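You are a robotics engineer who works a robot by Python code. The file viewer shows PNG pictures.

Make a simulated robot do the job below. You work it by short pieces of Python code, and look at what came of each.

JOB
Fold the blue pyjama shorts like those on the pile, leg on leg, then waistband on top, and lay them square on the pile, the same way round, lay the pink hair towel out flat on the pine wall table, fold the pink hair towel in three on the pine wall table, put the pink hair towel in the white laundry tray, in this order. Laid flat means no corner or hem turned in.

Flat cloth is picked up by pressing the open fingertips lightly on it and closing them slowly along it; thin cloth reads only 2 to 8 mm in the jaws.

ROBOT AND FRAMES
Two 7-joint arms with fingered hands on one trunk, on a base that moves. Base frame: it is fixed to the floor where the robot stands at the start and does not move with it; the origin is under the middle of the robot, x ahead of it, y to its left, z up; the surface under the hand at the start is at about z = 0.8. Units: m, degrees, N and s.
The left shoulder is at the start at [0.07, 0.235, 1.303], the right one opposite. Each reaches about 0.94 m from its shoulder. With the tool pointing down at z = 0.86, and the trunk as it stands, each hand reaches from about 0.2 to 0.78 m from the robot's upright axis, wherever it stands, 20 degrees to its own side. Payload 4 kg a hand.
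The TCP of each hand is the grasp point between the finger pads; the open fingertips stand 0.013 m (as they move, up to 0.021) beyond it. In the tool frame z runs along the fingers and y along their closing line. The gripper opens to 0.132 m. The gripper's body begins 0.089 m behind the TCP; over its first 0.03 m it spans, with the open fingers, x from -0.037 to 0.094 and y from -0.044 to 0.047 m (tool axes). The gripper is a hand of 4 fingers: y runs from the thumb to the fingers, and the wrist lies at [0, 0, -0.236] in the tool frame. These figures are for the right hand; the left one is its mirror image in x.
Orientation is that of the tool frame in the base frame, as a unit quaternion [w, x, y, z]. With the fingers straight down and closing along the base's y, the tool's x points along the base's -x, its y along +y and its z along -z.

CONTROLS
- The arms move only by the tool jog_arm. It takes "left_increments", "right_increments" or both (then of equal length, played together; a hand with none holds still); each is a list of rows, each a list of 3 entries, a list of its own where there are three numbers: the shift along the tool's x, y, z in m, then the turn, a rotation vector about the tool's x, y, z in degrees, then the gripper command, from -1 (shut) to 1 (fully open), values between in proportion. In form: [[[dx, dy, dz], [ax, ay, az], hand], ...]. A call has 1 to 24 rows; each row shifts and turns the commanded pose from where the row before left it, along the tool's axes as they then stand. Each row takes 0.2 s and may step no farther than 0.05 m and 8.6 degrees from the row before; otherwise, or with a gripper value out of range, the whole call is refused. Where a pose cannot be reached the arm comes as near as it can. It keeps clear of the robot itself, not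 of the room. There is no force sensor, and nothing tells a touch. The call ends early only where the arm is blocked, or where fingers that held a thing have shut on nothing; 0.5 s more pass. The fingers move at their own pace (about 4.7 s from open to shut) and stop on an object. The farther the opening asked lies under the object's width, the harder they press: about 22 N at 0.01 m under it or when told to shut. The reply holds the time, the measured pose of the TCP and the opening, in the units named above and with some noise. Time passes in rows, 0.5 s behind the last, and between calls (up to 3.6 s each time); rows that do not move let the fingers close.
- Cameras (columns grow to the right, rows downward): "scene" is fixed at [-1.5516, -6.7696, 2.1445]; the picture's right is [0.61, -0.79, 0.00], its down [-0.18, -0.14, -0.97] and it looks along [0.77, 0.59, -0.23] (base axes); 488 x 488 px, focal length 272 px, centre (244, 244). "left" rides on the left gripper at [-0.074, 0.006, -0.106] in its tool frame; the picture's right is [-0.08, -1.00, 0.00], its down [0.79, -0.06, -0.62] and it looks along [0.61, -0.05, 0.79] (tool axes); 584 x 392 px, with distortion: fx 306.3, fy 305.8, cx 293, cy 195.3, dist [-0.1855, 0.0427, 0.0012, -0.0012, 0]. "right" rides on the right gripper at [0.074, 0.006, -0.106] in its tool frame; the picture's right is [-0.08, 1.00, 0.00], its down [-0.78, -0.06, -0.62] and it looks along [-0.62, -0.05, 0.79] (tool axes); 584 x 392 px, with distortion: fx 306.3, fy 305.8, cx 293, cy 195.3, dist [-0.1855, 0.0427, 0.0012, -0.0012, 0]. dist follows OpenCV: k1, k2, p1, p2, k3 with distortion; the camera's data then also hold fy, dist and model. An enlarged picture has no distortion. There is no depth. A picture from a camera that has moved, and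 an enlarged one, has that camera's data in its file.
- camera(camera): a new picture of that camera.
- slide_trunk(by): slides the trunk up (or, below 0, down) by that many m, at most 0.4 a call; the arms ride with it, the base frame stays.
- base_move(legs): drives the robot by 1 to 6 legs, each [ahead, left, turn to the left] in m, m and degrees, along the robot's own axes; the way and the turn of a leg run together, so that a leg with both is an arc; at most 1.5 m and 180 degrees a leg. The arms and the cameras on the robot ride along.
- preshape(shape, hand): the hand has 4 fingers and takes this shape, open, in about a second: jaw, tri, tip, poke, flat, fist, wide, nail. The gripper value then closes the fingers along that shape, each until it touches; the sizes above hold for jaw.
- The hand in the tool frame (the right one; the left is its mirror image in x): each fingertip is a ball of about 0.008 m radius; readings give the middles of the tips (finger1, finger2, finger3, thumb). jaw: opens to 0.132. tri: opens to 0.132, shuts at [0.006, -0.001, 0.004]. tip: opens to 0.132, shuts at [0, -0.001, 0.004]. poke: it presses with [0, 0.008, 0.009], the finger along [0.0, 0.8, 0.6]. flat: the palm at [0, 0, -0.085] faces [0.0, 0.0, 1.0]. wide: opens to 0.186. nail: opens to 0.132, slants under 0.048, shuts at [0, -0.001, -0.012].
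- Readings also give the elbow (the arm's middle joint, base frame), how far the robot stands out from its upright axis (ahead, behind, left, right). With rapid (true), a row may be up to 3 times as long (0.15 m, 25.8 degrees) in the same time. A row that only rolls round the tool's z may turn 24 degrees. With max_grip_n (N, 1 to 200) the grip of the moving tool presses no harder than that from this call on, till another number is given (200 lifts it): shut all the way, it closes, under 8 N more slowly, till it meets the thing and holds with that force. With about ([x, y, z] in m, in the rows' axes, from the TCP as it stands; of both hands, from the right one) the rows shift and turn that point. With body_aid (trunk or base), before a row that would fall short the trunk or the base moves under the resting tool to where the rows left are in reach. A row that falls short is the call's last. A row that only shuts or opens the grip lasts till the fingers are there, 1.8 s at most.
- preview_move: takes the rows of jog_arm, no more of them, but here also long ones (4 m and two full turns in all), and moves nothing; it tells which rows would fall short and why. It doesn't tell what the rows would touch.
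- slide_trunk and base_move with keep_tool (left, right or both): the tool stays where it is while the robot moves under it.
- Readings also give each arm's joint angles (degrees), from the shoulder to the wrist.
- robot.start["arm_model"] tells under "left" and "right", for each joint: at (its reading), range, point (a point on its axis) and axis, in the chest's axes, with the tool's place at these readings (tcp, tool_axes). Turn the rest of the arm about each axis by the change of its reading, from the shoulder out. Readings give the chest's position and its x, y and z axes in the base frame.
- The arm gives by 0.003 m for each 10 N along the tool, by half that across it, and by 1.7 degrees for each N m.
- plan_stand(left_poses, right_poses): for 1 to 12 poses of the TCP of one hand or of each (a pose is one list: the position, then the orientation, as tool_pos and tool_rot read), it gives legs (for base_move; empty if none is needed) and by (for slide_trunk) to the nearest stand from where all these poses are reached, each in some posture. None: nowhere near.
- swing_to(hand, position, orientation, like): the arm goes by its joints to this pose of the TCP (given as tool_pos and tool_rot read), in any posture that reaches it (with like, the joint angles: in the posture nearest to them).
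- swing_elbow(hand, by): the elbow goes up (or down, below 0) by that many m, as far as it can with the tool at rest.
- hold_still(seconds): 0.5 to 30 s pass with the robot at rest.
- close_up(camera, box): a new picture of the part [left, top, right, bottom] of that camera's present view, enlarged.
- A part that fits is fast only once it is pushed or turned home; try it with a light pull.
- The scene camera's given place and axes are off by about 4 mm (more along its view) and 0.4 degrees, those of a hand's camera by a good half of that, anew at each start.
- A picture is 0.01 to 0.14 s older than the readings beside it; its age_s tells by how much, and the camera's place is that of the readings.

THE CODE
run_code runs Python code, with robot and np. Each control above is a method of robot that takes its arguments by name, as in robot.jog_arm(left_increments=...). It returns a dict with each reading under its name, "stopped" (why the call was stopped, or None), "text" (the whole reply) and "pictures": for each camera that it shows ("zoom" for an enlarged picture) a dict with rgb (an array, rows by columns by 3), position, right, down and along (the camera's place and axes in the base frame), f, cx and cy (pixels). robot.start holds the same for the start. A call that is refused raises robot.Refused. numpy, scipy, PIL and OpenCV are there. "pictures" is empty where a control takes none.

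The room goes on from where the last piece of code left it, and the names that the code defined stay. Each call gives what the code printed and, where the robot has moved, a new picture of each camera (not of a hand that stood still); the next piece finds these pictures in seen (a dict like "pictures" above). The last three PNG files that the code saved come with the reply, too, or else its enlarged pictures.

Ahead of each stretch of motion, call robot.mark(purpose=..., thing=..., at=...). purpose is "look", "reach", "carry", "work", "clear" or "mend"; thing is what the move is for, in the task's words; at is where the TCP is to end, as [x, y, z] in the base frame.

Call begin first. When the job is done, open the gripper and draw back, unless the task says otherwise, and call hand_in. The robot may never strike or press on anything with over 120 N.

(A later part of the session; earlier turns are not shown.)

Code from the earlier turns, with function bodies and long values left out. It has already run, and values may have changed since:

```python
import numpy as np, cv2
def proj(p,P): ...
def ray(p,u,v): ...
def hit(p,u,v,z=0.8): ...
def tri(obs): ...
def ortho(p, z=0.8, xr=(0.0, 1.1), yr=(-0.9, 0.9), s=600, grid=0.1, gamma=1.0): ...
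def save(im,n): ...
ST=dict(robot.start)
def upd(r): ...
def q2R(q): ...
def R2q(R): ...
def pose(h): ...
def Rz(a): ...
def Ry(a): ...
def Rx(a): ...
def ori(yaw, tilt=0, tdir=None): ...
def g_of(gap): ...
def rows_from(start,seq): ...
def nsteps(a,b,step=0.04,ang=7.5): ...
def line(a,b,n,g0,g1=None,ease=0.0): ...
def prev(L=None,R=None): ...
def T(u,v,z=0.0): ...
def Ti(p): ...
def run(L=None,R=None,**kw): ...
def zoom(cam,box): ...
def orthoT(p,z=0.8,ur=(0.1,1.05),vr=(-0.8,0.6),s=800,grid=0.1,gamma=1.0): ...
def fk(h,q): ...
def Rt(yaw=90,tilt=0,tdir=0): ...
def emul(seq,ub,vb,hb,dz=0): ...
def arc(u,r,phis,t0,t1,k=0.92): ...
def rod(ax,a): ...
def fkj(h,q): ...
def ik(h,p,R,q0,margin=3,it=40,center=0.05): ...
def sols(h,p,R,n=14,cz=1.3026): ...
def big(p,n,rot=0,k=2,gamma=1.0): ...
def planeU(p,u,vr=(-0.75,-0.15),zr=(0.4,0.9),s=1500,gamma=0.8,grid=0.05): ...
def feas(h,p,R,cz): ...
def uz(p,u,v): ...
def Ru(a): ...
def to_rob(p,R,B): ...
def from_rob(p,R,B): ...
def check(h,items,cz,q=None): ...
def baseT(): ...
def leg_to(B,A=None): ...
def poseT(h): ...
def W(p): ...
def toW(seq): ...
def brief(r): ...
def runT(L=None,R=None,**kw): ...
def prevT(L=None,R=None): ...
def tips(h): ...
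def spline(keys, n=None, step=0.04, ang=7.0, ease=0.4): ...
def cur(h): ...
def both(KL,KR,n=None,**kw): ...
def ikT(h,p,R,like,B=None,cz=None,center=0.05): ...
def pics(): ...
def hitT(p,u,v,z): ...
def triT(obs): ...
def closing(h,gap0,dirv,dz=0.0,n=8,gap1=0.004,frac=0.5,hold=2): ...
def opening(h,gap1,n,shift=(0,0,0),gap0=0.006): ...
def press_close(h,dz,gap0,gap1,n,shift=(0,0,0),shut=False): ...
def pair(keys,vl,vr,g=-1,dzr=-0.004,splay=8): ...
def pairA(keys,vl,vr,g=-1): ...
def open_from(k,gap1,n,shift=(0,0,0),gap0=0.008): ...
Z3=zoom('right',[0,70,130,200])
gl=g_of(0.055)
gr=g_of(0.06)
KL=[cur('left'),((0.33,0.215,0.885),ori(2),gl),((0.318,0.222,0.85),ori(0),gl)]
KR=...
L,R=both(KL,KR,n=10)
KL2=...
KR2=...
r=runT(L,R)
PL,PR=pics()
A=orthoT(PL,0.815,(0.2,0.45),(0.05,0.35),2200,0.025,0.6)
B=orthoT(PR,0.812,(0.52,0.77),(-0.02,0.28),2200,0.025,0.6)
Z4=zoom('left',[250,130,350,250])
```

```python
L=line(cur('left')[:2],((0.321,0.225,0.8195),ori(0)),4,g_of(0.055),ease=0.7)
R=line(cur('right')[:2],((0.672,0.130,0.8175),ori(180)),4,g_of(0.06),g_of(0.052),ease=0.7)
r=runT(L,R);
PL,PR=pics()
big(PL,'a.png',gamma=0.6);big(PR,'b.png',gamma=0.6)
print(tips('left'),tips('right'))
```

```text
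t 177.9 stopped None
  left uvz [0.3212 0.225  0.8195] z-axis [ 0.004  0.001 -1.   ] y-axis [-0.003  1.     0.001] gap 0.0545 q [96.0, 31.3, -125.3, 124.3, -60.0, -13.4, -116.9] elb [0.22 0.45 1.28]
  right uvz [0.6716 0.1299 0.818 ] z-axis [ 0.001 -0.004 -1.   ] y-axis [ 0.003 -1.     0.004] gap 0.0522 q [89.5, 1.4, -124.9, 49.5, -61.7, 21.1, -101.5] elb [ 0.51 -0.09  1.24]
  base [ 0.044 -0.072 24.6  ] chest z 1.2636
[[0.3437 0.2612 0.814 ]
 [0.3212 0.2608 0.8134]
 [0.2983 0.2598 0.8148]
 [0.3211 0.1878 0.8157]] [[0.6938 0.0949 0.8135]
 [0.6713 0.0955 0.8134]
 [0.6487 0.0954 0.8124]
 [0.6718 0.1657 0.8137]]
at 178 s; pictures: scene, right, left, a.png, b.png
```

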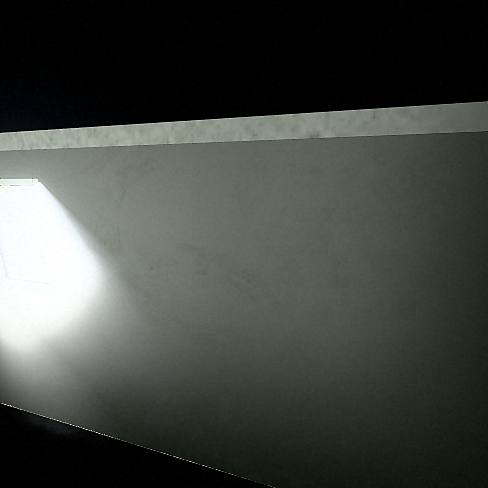

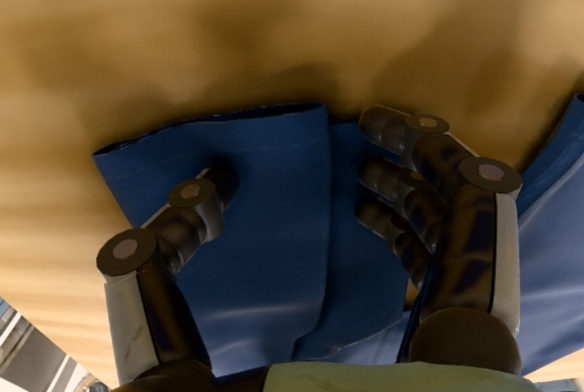

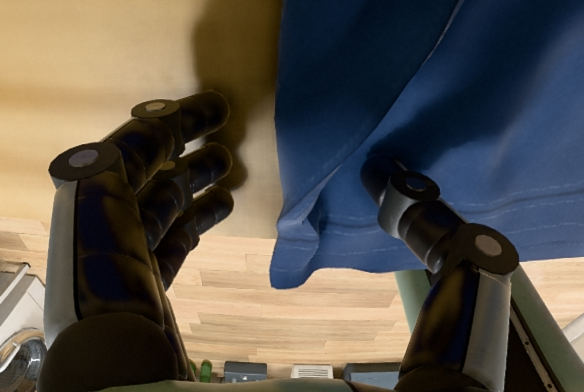

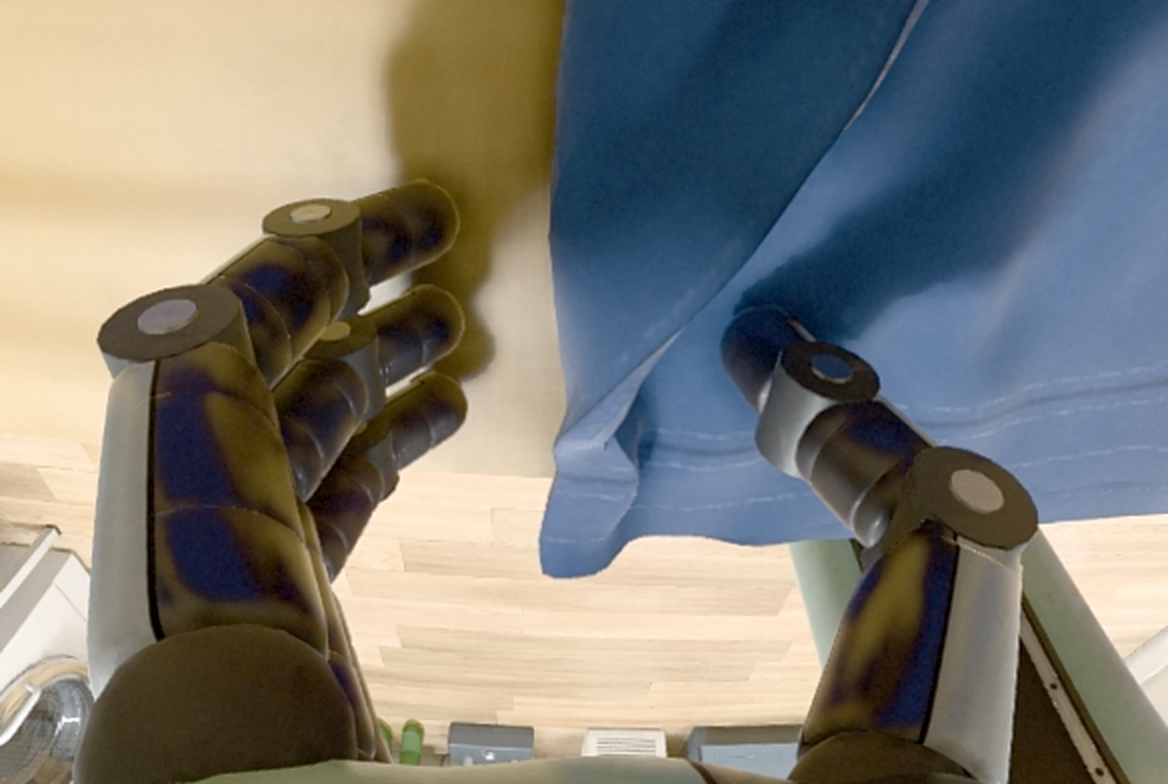

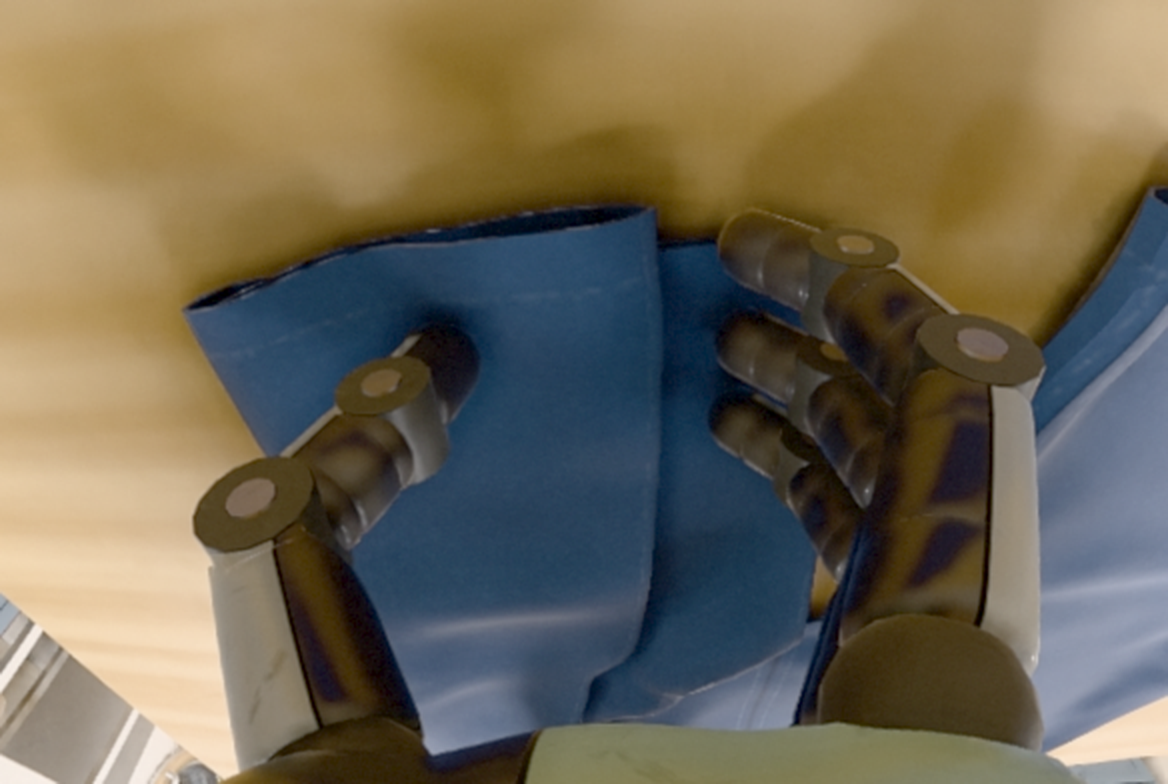

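```python
robot.mark(purpose='reach',thing='blue pyjama shorts, left side seam',at=W((0.672,0.154,0.818)))
n=10
L=[(np.array((0.321,0.225-0.008*i/n,0.8195)),ori(0),g_of(0.055+(0.004-0.055)*i/n)) for i in range(1,n+1)]
R=[(np.array((0.672,0.130+0.024*i/n,0.8178)),ori(180),g_of(0.052+(0.004-0.052)*i/n)) for i in range(1,n+1)]
L+=[(L[-1][0],L[-1][1],-1.0)]*2;R+=[(R[-1][0],R[-1][1],-1.0)]*2
r=runT(L,R);
PL,PR=pics()
big(PL,'a.png',gamma=0.6);big(PR,'b.png',gamma=0.6)
print(tips('left'),tips('right'))
```

```text
t 182.0 stopped None
  left uvz [0.3217 0.2171 0.82  ] z-axis [ 0.004 -0.001 -1.   ] y-axis [ 0.008  1.    -0.001] gap 0.0042 q [95.7, 30.1, -124.8, 124.4, -60.2, -13.5, -116.1] elb [0.23 0.44 1.28]
  right uvz [0.6715 0.1542 0.8183] z-axis [ 0.002 -0.002 -1.   ] y-axis [ 0.003 -1.     0.002] gap 0.0 q [87.9, -4.6, -127.5, 40.5, -62.0, 25.7, -102.8] elb [ 0.5  -0.06  1.23]
  base [ 0.044 -0.072 24.6  ] chest z 1.2636
[[0.3452 0.2193 0.8177]
 [0.3216 0.2274 0.8147]
 [0.2991 0.2187 0.8185]
 [0.3223 0.2092 0.8176]] [[0.6947 0.1612 0.8177]
 [0.6718 0.1433 0.8108]
 [0.6485 0.162  0.817 ]
 [0.6709 0.1535 0.8166]]
at 183 s; pictures: scene, right, left, a.png, b.png
```

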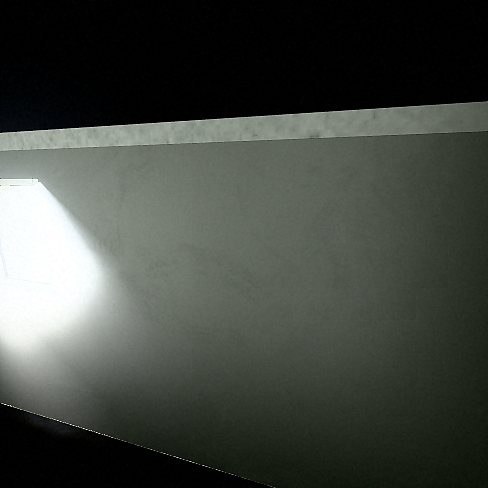

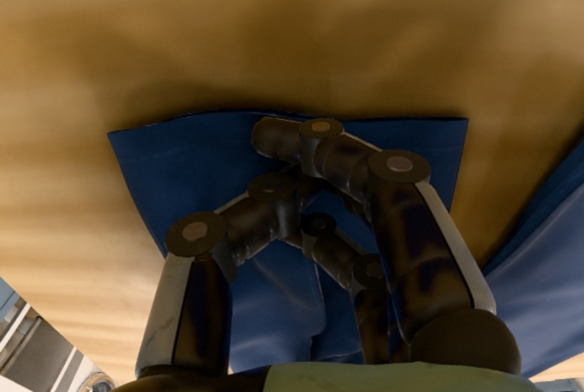

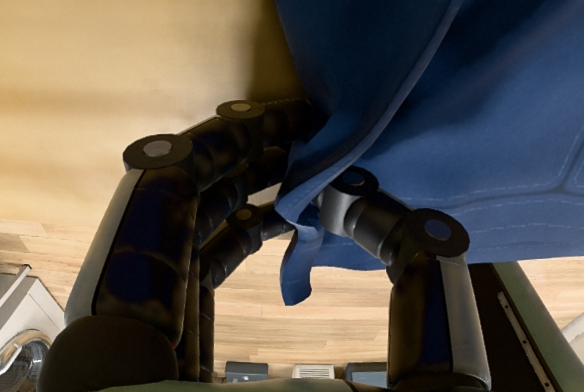

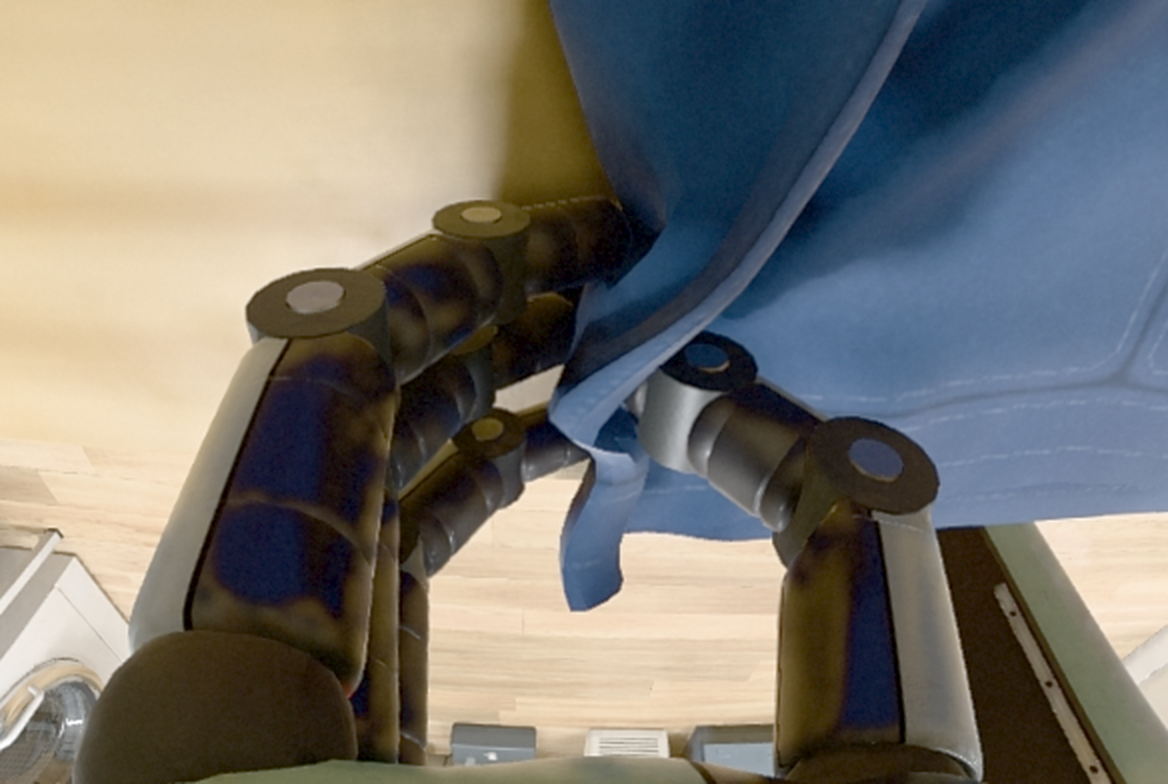

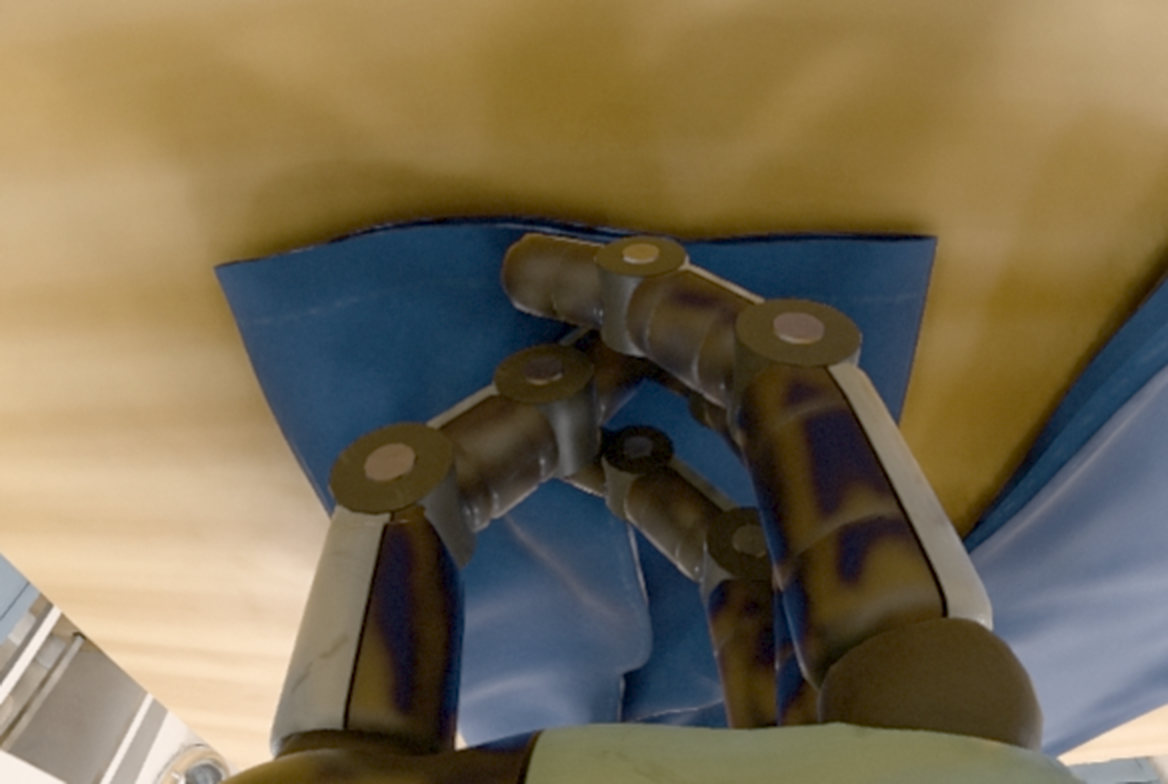

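```python
B=orthoT(PR,0.807,(0.5,0.77),(0.0,0.3),3000,0.025,0.55);save(B,'c.png')
Z5=zoom('right',[230,90,380,200]);big(Z5,'a.png',gamma=0.5)
Z6=zoom('right',[230,230,380,370]);big(Z6,'b.png',gamma=0.5)
print(hitT(PR,936/2,238/2,0.801),hitT(PR,216/2,267/2,0.818))
```

```text
[0.6869 0.0725 0.801 ] [0.6996 0.2289 0.818 ]
at 185 s; pictures: c.png, a.png, b.png
```

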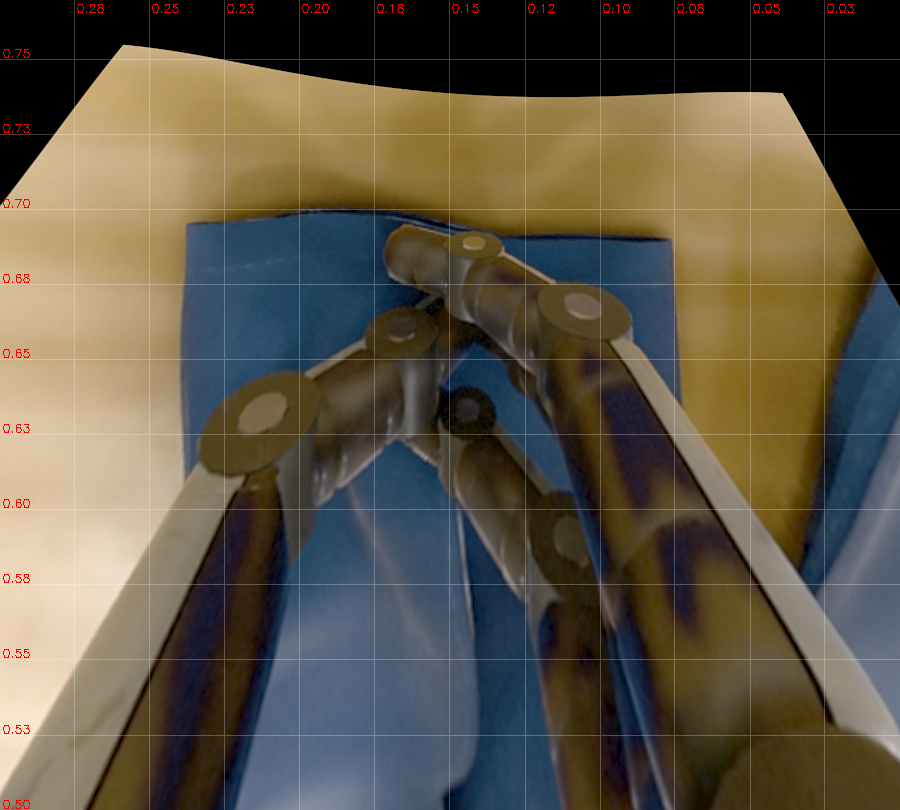

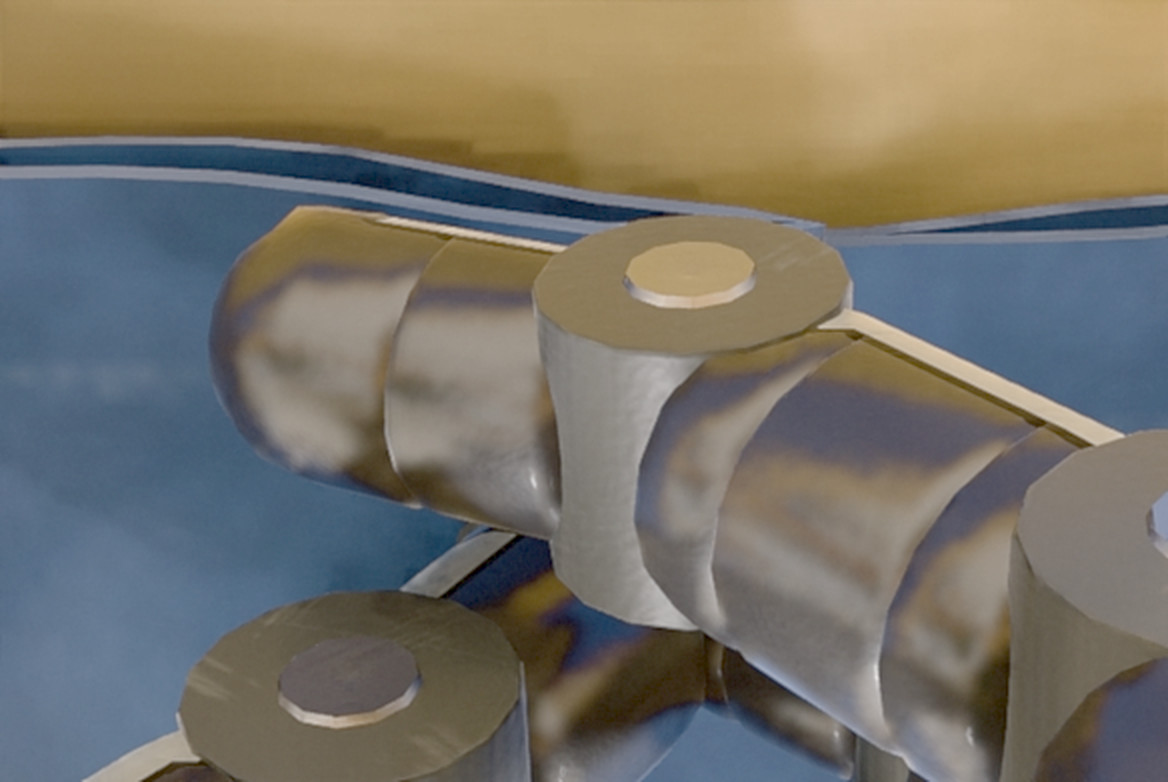

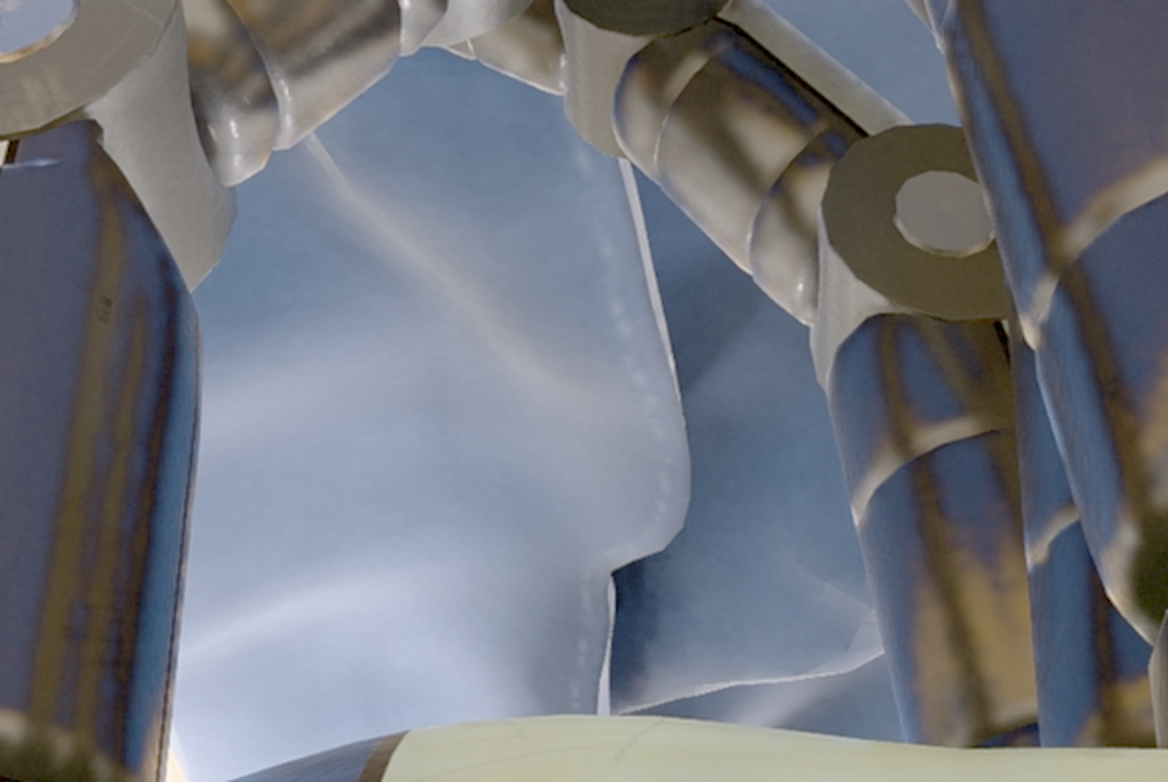

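```python
robot.mark(purpose='mend',thing='blue pyjama shorts, left hem corner',at=W((0.672,0.18,0.814)))
Rr=Ru(-1)@ori(180)
R=[(np.array((0.672,0.154,0.830)),Rr,g_of(0.01)),(np.array((0.672,0.155,0.834)),Rr,g_of(0.022)),(np.array((0.672,0.156,0.834)),Rr,g_of(0.034)),(np.array((0.672,0.156,0.833)),Rr,g_of(0.046)),(np.array((0.672,0.156,0.831)),Rr,g_of(0.058)),(np.array((0.672,0.156,0.829)),Rr,g_of(0.06)),(np.array((0.672,0.156,0.827)),Rr,g_of(0.06)),(np.array((0.672,0.156,0.824)),Rr,g_of(0.06)),(np.array((0.672,0.156,0.818)),Rr,g_of(0.06)),(np.array((0.672,0.156,0.8135)),Rr,g_of(0.06))]
r=runT(None,R);
PL,PR=pics()
big(PR,'b.png',gamma=0.6)
B=orthoT(PR,0.807,(0.5,0.77),(0.0,0.3),3000,0.025,0.55);save(B,'c.png')
print(tips('right'))
```

```text
t 188.5 stopped None
  left uvz [0.3214 0.217  0.8202] z-axis [ 0.004 -0.001 -1.   ] y-axis [ 0.008  1.    -0.001] gap 0.0042 q [95.7, 30.1, -124.8, 124.4, -60.2, -13.5, -116.1] elb [0.23 0.44 1.28]
  right uvz [0.6729 0.1566 0.8159] z-axis [-0.006 -0.011 -1.   ] y-axis [-0.008 -1.     0.011] gap 0.0591 q [86.9, -7.0, -129.8, 35.9, -62.2, 28.8, -103.5] elb [ 0.49 -0.05  1.23]
  base [ 0.044 -0.072 24.6  ] chest z 1.2636
[[0.6953 0.1189 0.8113]
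 [0.6731 0.1183 0.812 ]
 [0.6492 0.1188 0.8113]
 [0.6734 0.1945 0.8111]]
at 188 s; pictures: scene, right, b.png, c.png
```

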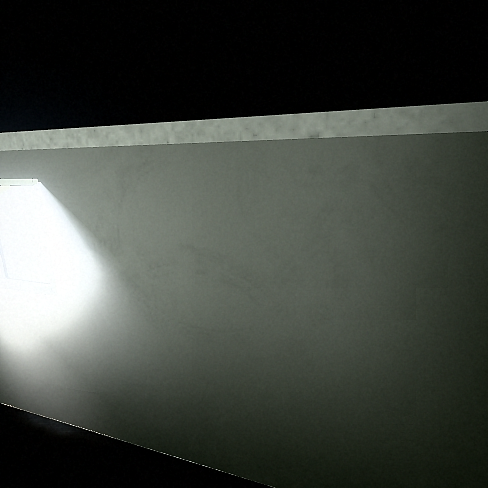

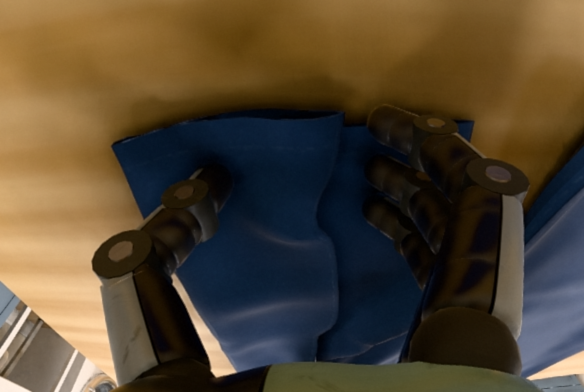

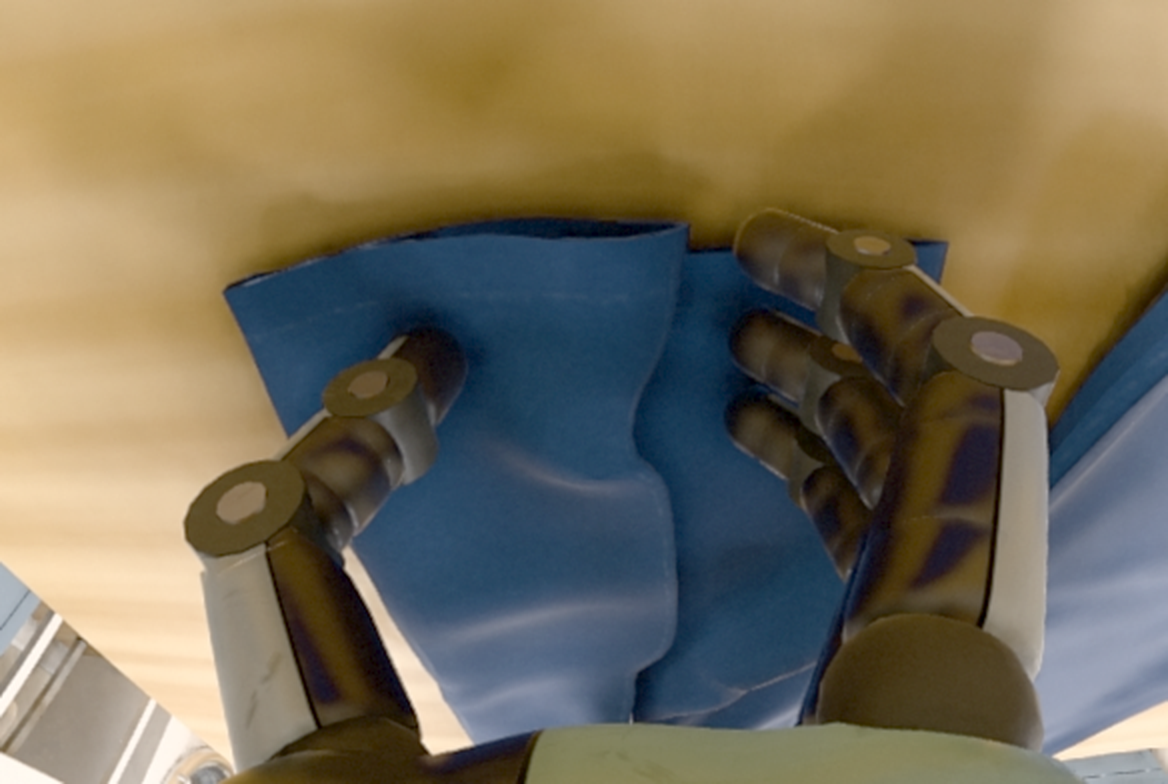

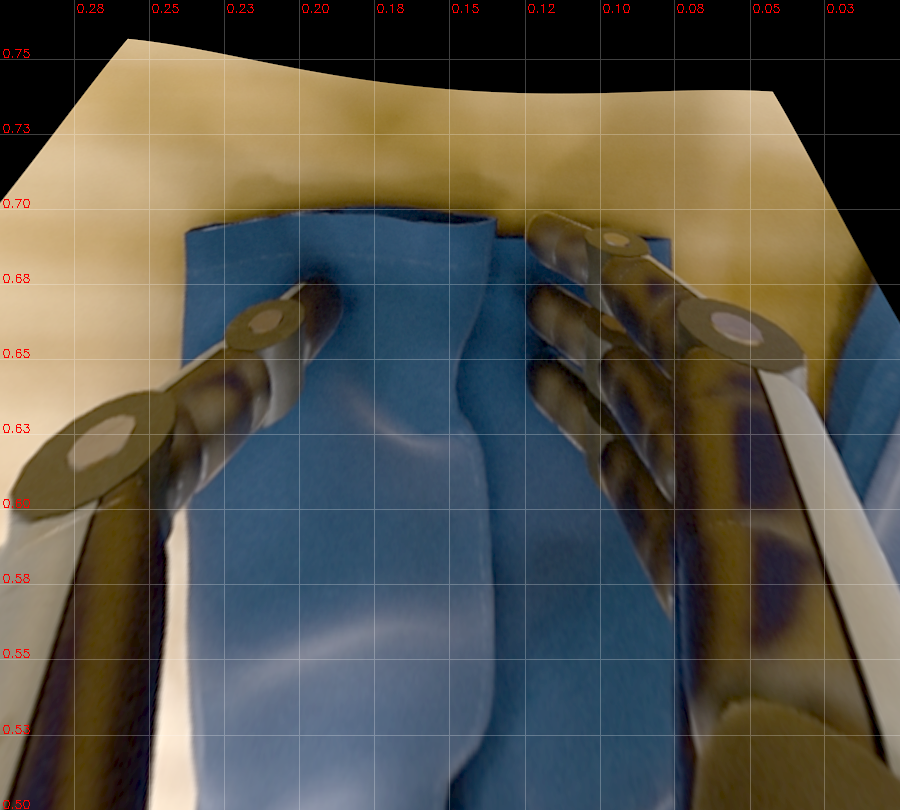

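```python
n=11;Rr=Ru(-2.5)@ori(180)
R=[(np.array((0.672,0.1565+0.028*i/n,0.8146-0.0012*i/n)),Rr,g_of(0.06+(0.004-0.06)*i/n)) for i in range(1,n+1)]
R+=[(R[-1][0],Rr,-1.0)]*2
r=runT(None,R);
PL,PR=pics()
big(PR,'b.png',gamma=0.6)
Z5=zoom('right',[200,70,420,250]);big(Z5,'a.png',gamma=0.5)
print(tips('right'))
```

```text
t 190.7 stopped None
  left uvz [0.321  0.2168 0.8201] z-axis [ 0.004 -0.001 -1.   ] y-axis [ 0.008  1.    -0.001] gap 0.004 q [95.8, 30.2, -124.7, 124.4, -60.3, -13.4, -116.0] elb [0.23 0.44 1.28]
  right uvz [0.6715 0.176  0.8133] z-axis [ 0.006 -0.044 -0.999] y-axis [ 0.002 -0.999  0.044] gap 0.0154 q [83.9, -16.3, -144.6, 23.7, -58.6, 42.3, -100.3] elb [ 0.45 -0.01  1.2 ]
  base [ 0.044 -0.072 24.6  ] chest z 1.2631
[[0.6945 0.1652 0.811 ]
 [0.6722 0.1592 0.8102]
 [0.6483 0.1626 0.8093]
 [0.6715 0.1839 0.813 ]]
at 191 s; pictures: scene, right, b.png, a.png
```

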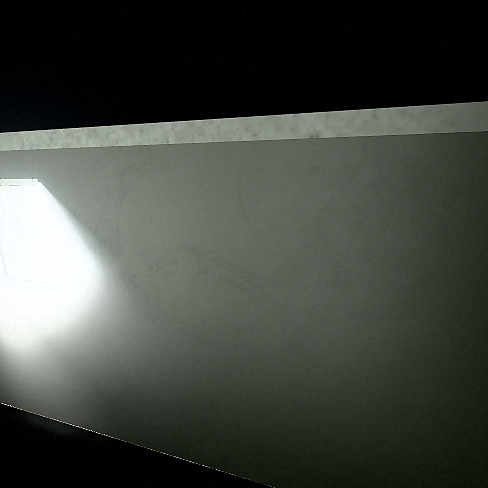

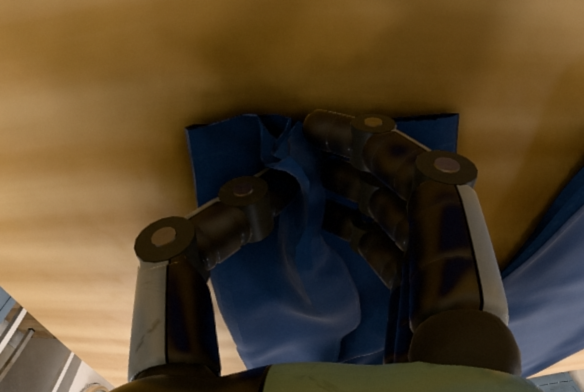

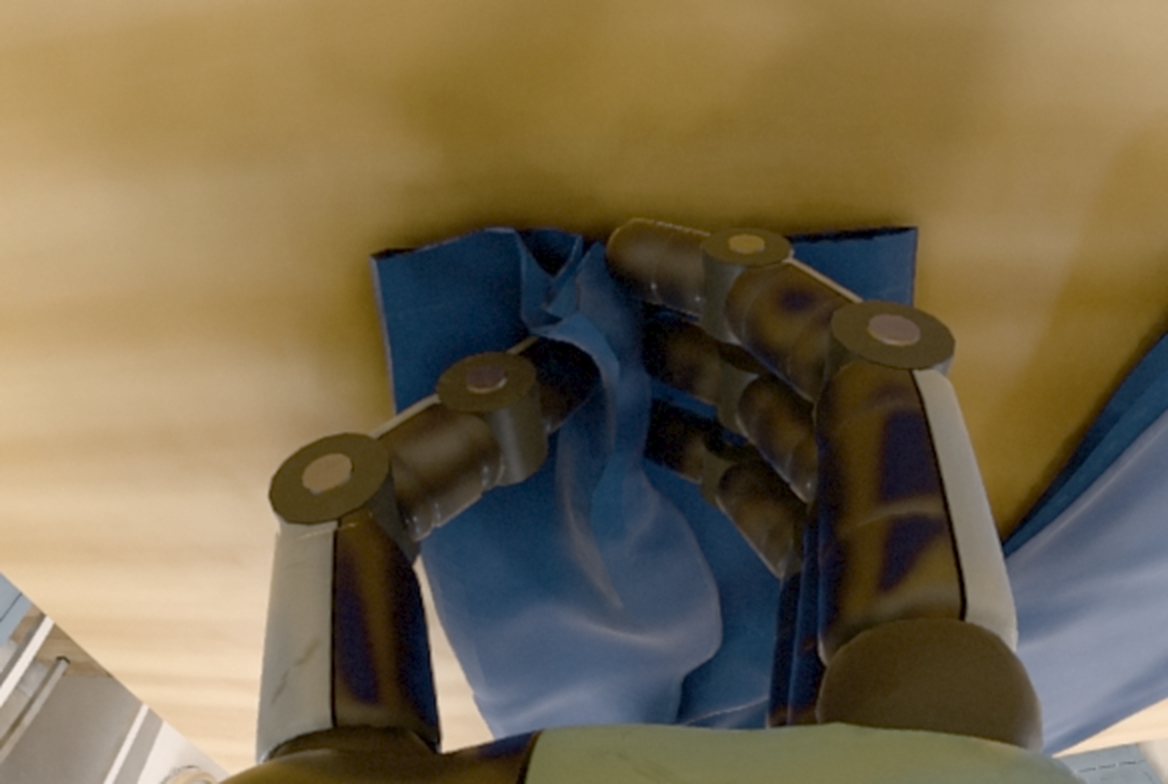

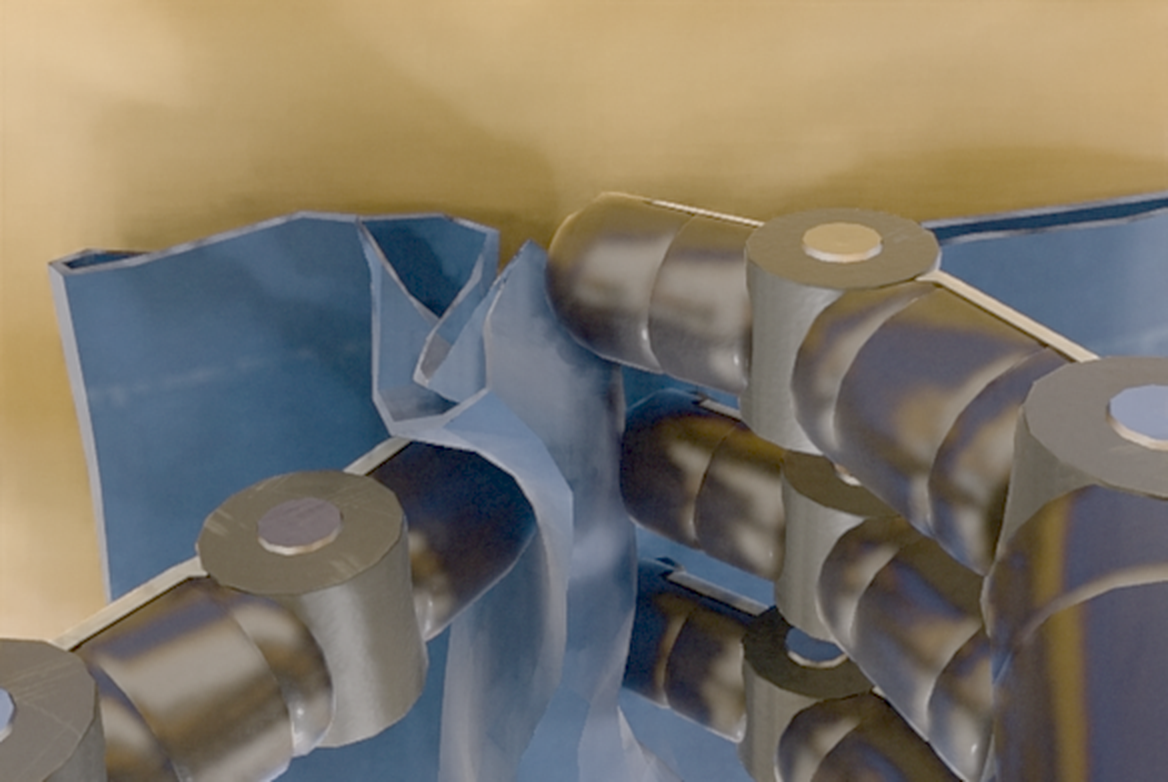

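```python
pr,Rr,_=cur('right')
R=[(pr+[0,-0.001,0.0005],Rr,g_of(0.008)),(pr+[0,-0.001,0.0005],Rr,-1.0),(pr+[0,-0.001,0.0005],Rr,-1.0)]
r=runT(None,R);print(tips('right'))
robot.mark(purpose='work',thing='blue pyjama shorts, leg on leg',at=W((0.672,-0.23,0.845)))
KL=[cur('left'),((0.321,0.205,0.845),ori(0),-1),((0.321,0.175,0.885),Ru(-3)@ori(0),-1)]
KR=[cur('right'),((0.671,0.168,0.85),ori(180,4,0),-1),((0.670,0.152,0.91),ori(180,10,0),-1)]
L,R=both(KL,KR,n=6)
r=prevT(L,R);print(r['text'][:100])
if 'every row' in r['text']:
    r=runT(L,R)
    PL,PR=pics()
    big(PL,'a.png',gamma=0.6);big(PR,'b.png',gamma=0.6)
    print(tips('left'),tips('right'))
```

```text
t 191.7 stopped None
  left uvz [0.321  0.2169 0.8201] z-axis [ 0.004 -0.001 -1.   ] y-axis [ 0.008  1.    -0.001] gap 0.004 q [95.8, 30.2, -124.8, 124.4, -60.3, -13.4, -116.0] elb [0.23 0.44 1.28]
  right uvz [0.6712 0.1746 0.8141] z-axis [ 0.008 -0.044 -0.999] y-axis [ 0.002 -0.999  0.044] gap 0.0103 q [84.3, -15.8, -143.3, 24.6, -59.3, 41.2, -100.8] elb [ 0.45 -0.02  1.2 ]
  base [ 0.044 -0.072 24.6  ] chest z 1.2631
[[0.6938 0.1681 0.8127]
 [0.6719 0.1589 0.8103]
 [0.6479 0.1653 0.8113]
 [0.6715 0.18   0.8139]]
every row is in reach
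left fingertips at the last pose, as now bent (base frame): [[0.253, 0.293, 0.882], [0.229, 0.291, 0.879], [0.21, 0.275, 0.883], [0.235, 0.276, 0.883]]
right fingertips at the last pose, as now bent (base frame): [[0.588, 0.394, 0.91], [0.571, 0.377, 0.903], [0.547, 0.375, 0.901], [0.562, 0.397, 0.908]]
every row is in reach
left fingertips at the last pose, as now bent (base frame): [[0.253, 0.293, 0.
t 193.5 stopped None
  left uvz [0.3216 0.1754 0.8847] z-axis [-0.005 -0.046 -0.999] y-axis [-0.001  0.999 -0.046] gap 0.0017 q [102.5, 27.6, -118.4, 130.8, -63.3, -5.1, -105.9] elb [0.24 0.43 1.32]
  right uvz [0.6693 0.1513 0.9083] z-axis [ 0.167  0.002 -0.986] y-axis [ 0.004 -1.    -0.002] gap 0.0065 q [100.0, 4.0, -120.1, 65.4, -66.2, 11.2, -92.1] elb [ 0.52 -0.11  1.31]
  base [ 0.044 -0.072 24.6  ] chest z 1.2633
[[0.345  0.1777 0.8821]
 [0.3215 0.1862 0.878 ]
 [0.2992 0.1747 0.8839]
 [0.3219 0.1695 0.8839]] [[0.6918 0.1481 0.91  ]
 [0.6699 0.1347 0.9018]
 [0.6467 0.1446 0.9016]
 [0.6696 0.1567 0.9084]]
at 194 s; pictures: scene, right, left, a.png, b.png
```

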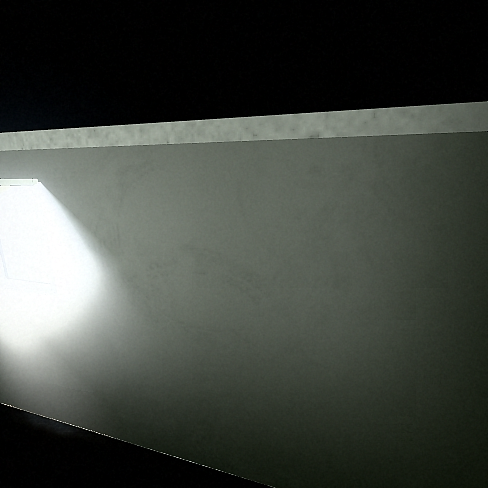

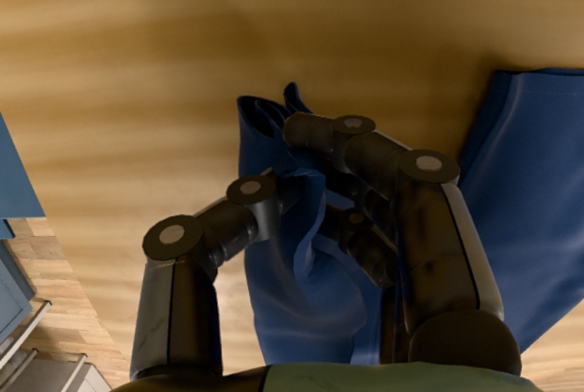

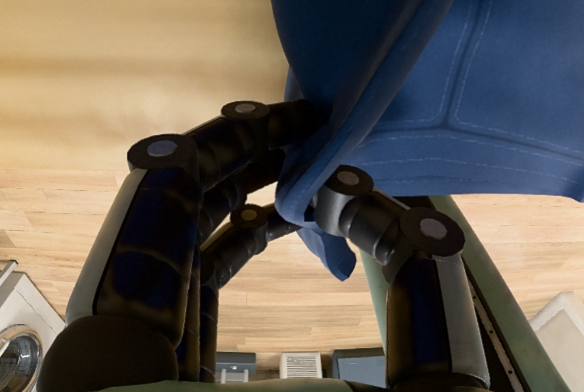

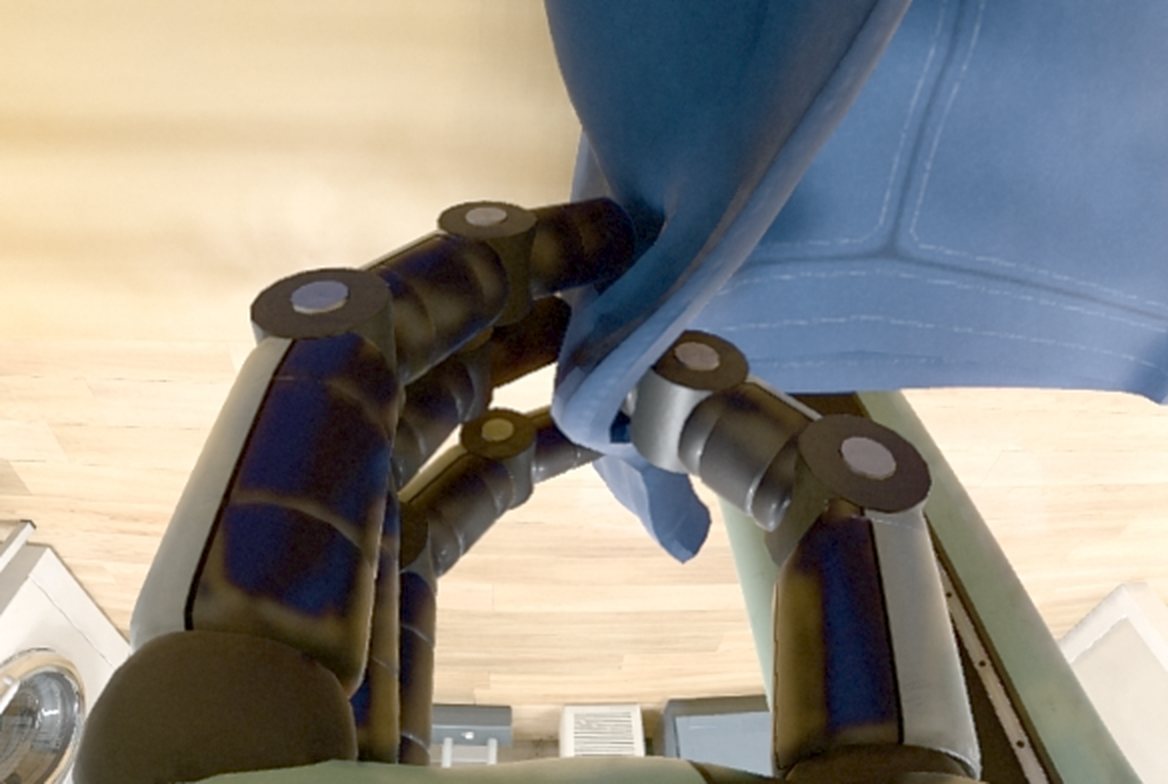

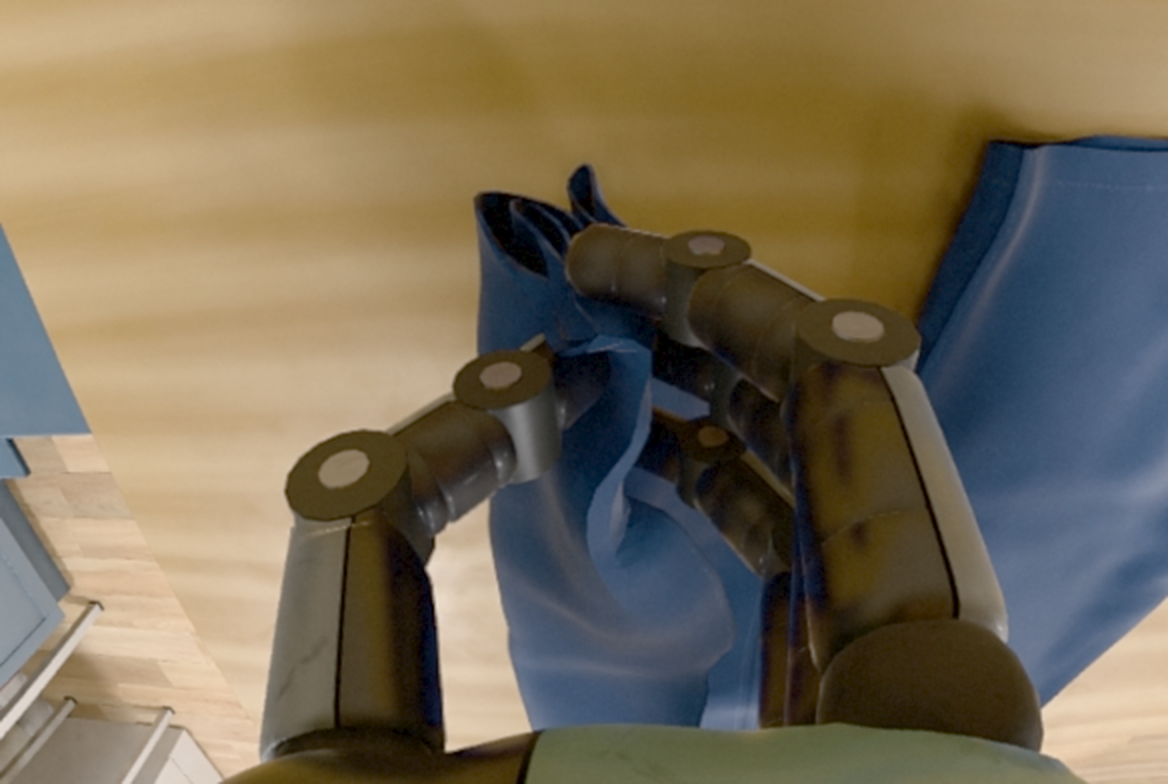

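```python
Z5=zoom('right',[210,60,370,200]);big(Z5,'a.png',gamma=0.45)
Z6=zoom('right',[230,170,420,370]);big(Z6,'b.png',gamma=0.5)
B=orthoT(PR,0.805,(0.45,0.8),(-0.2,0.3),2000,0.025,0.55);save(B,'c.png')
```

```text
at 194 s; pictures: a.png, b.png, c.png
```

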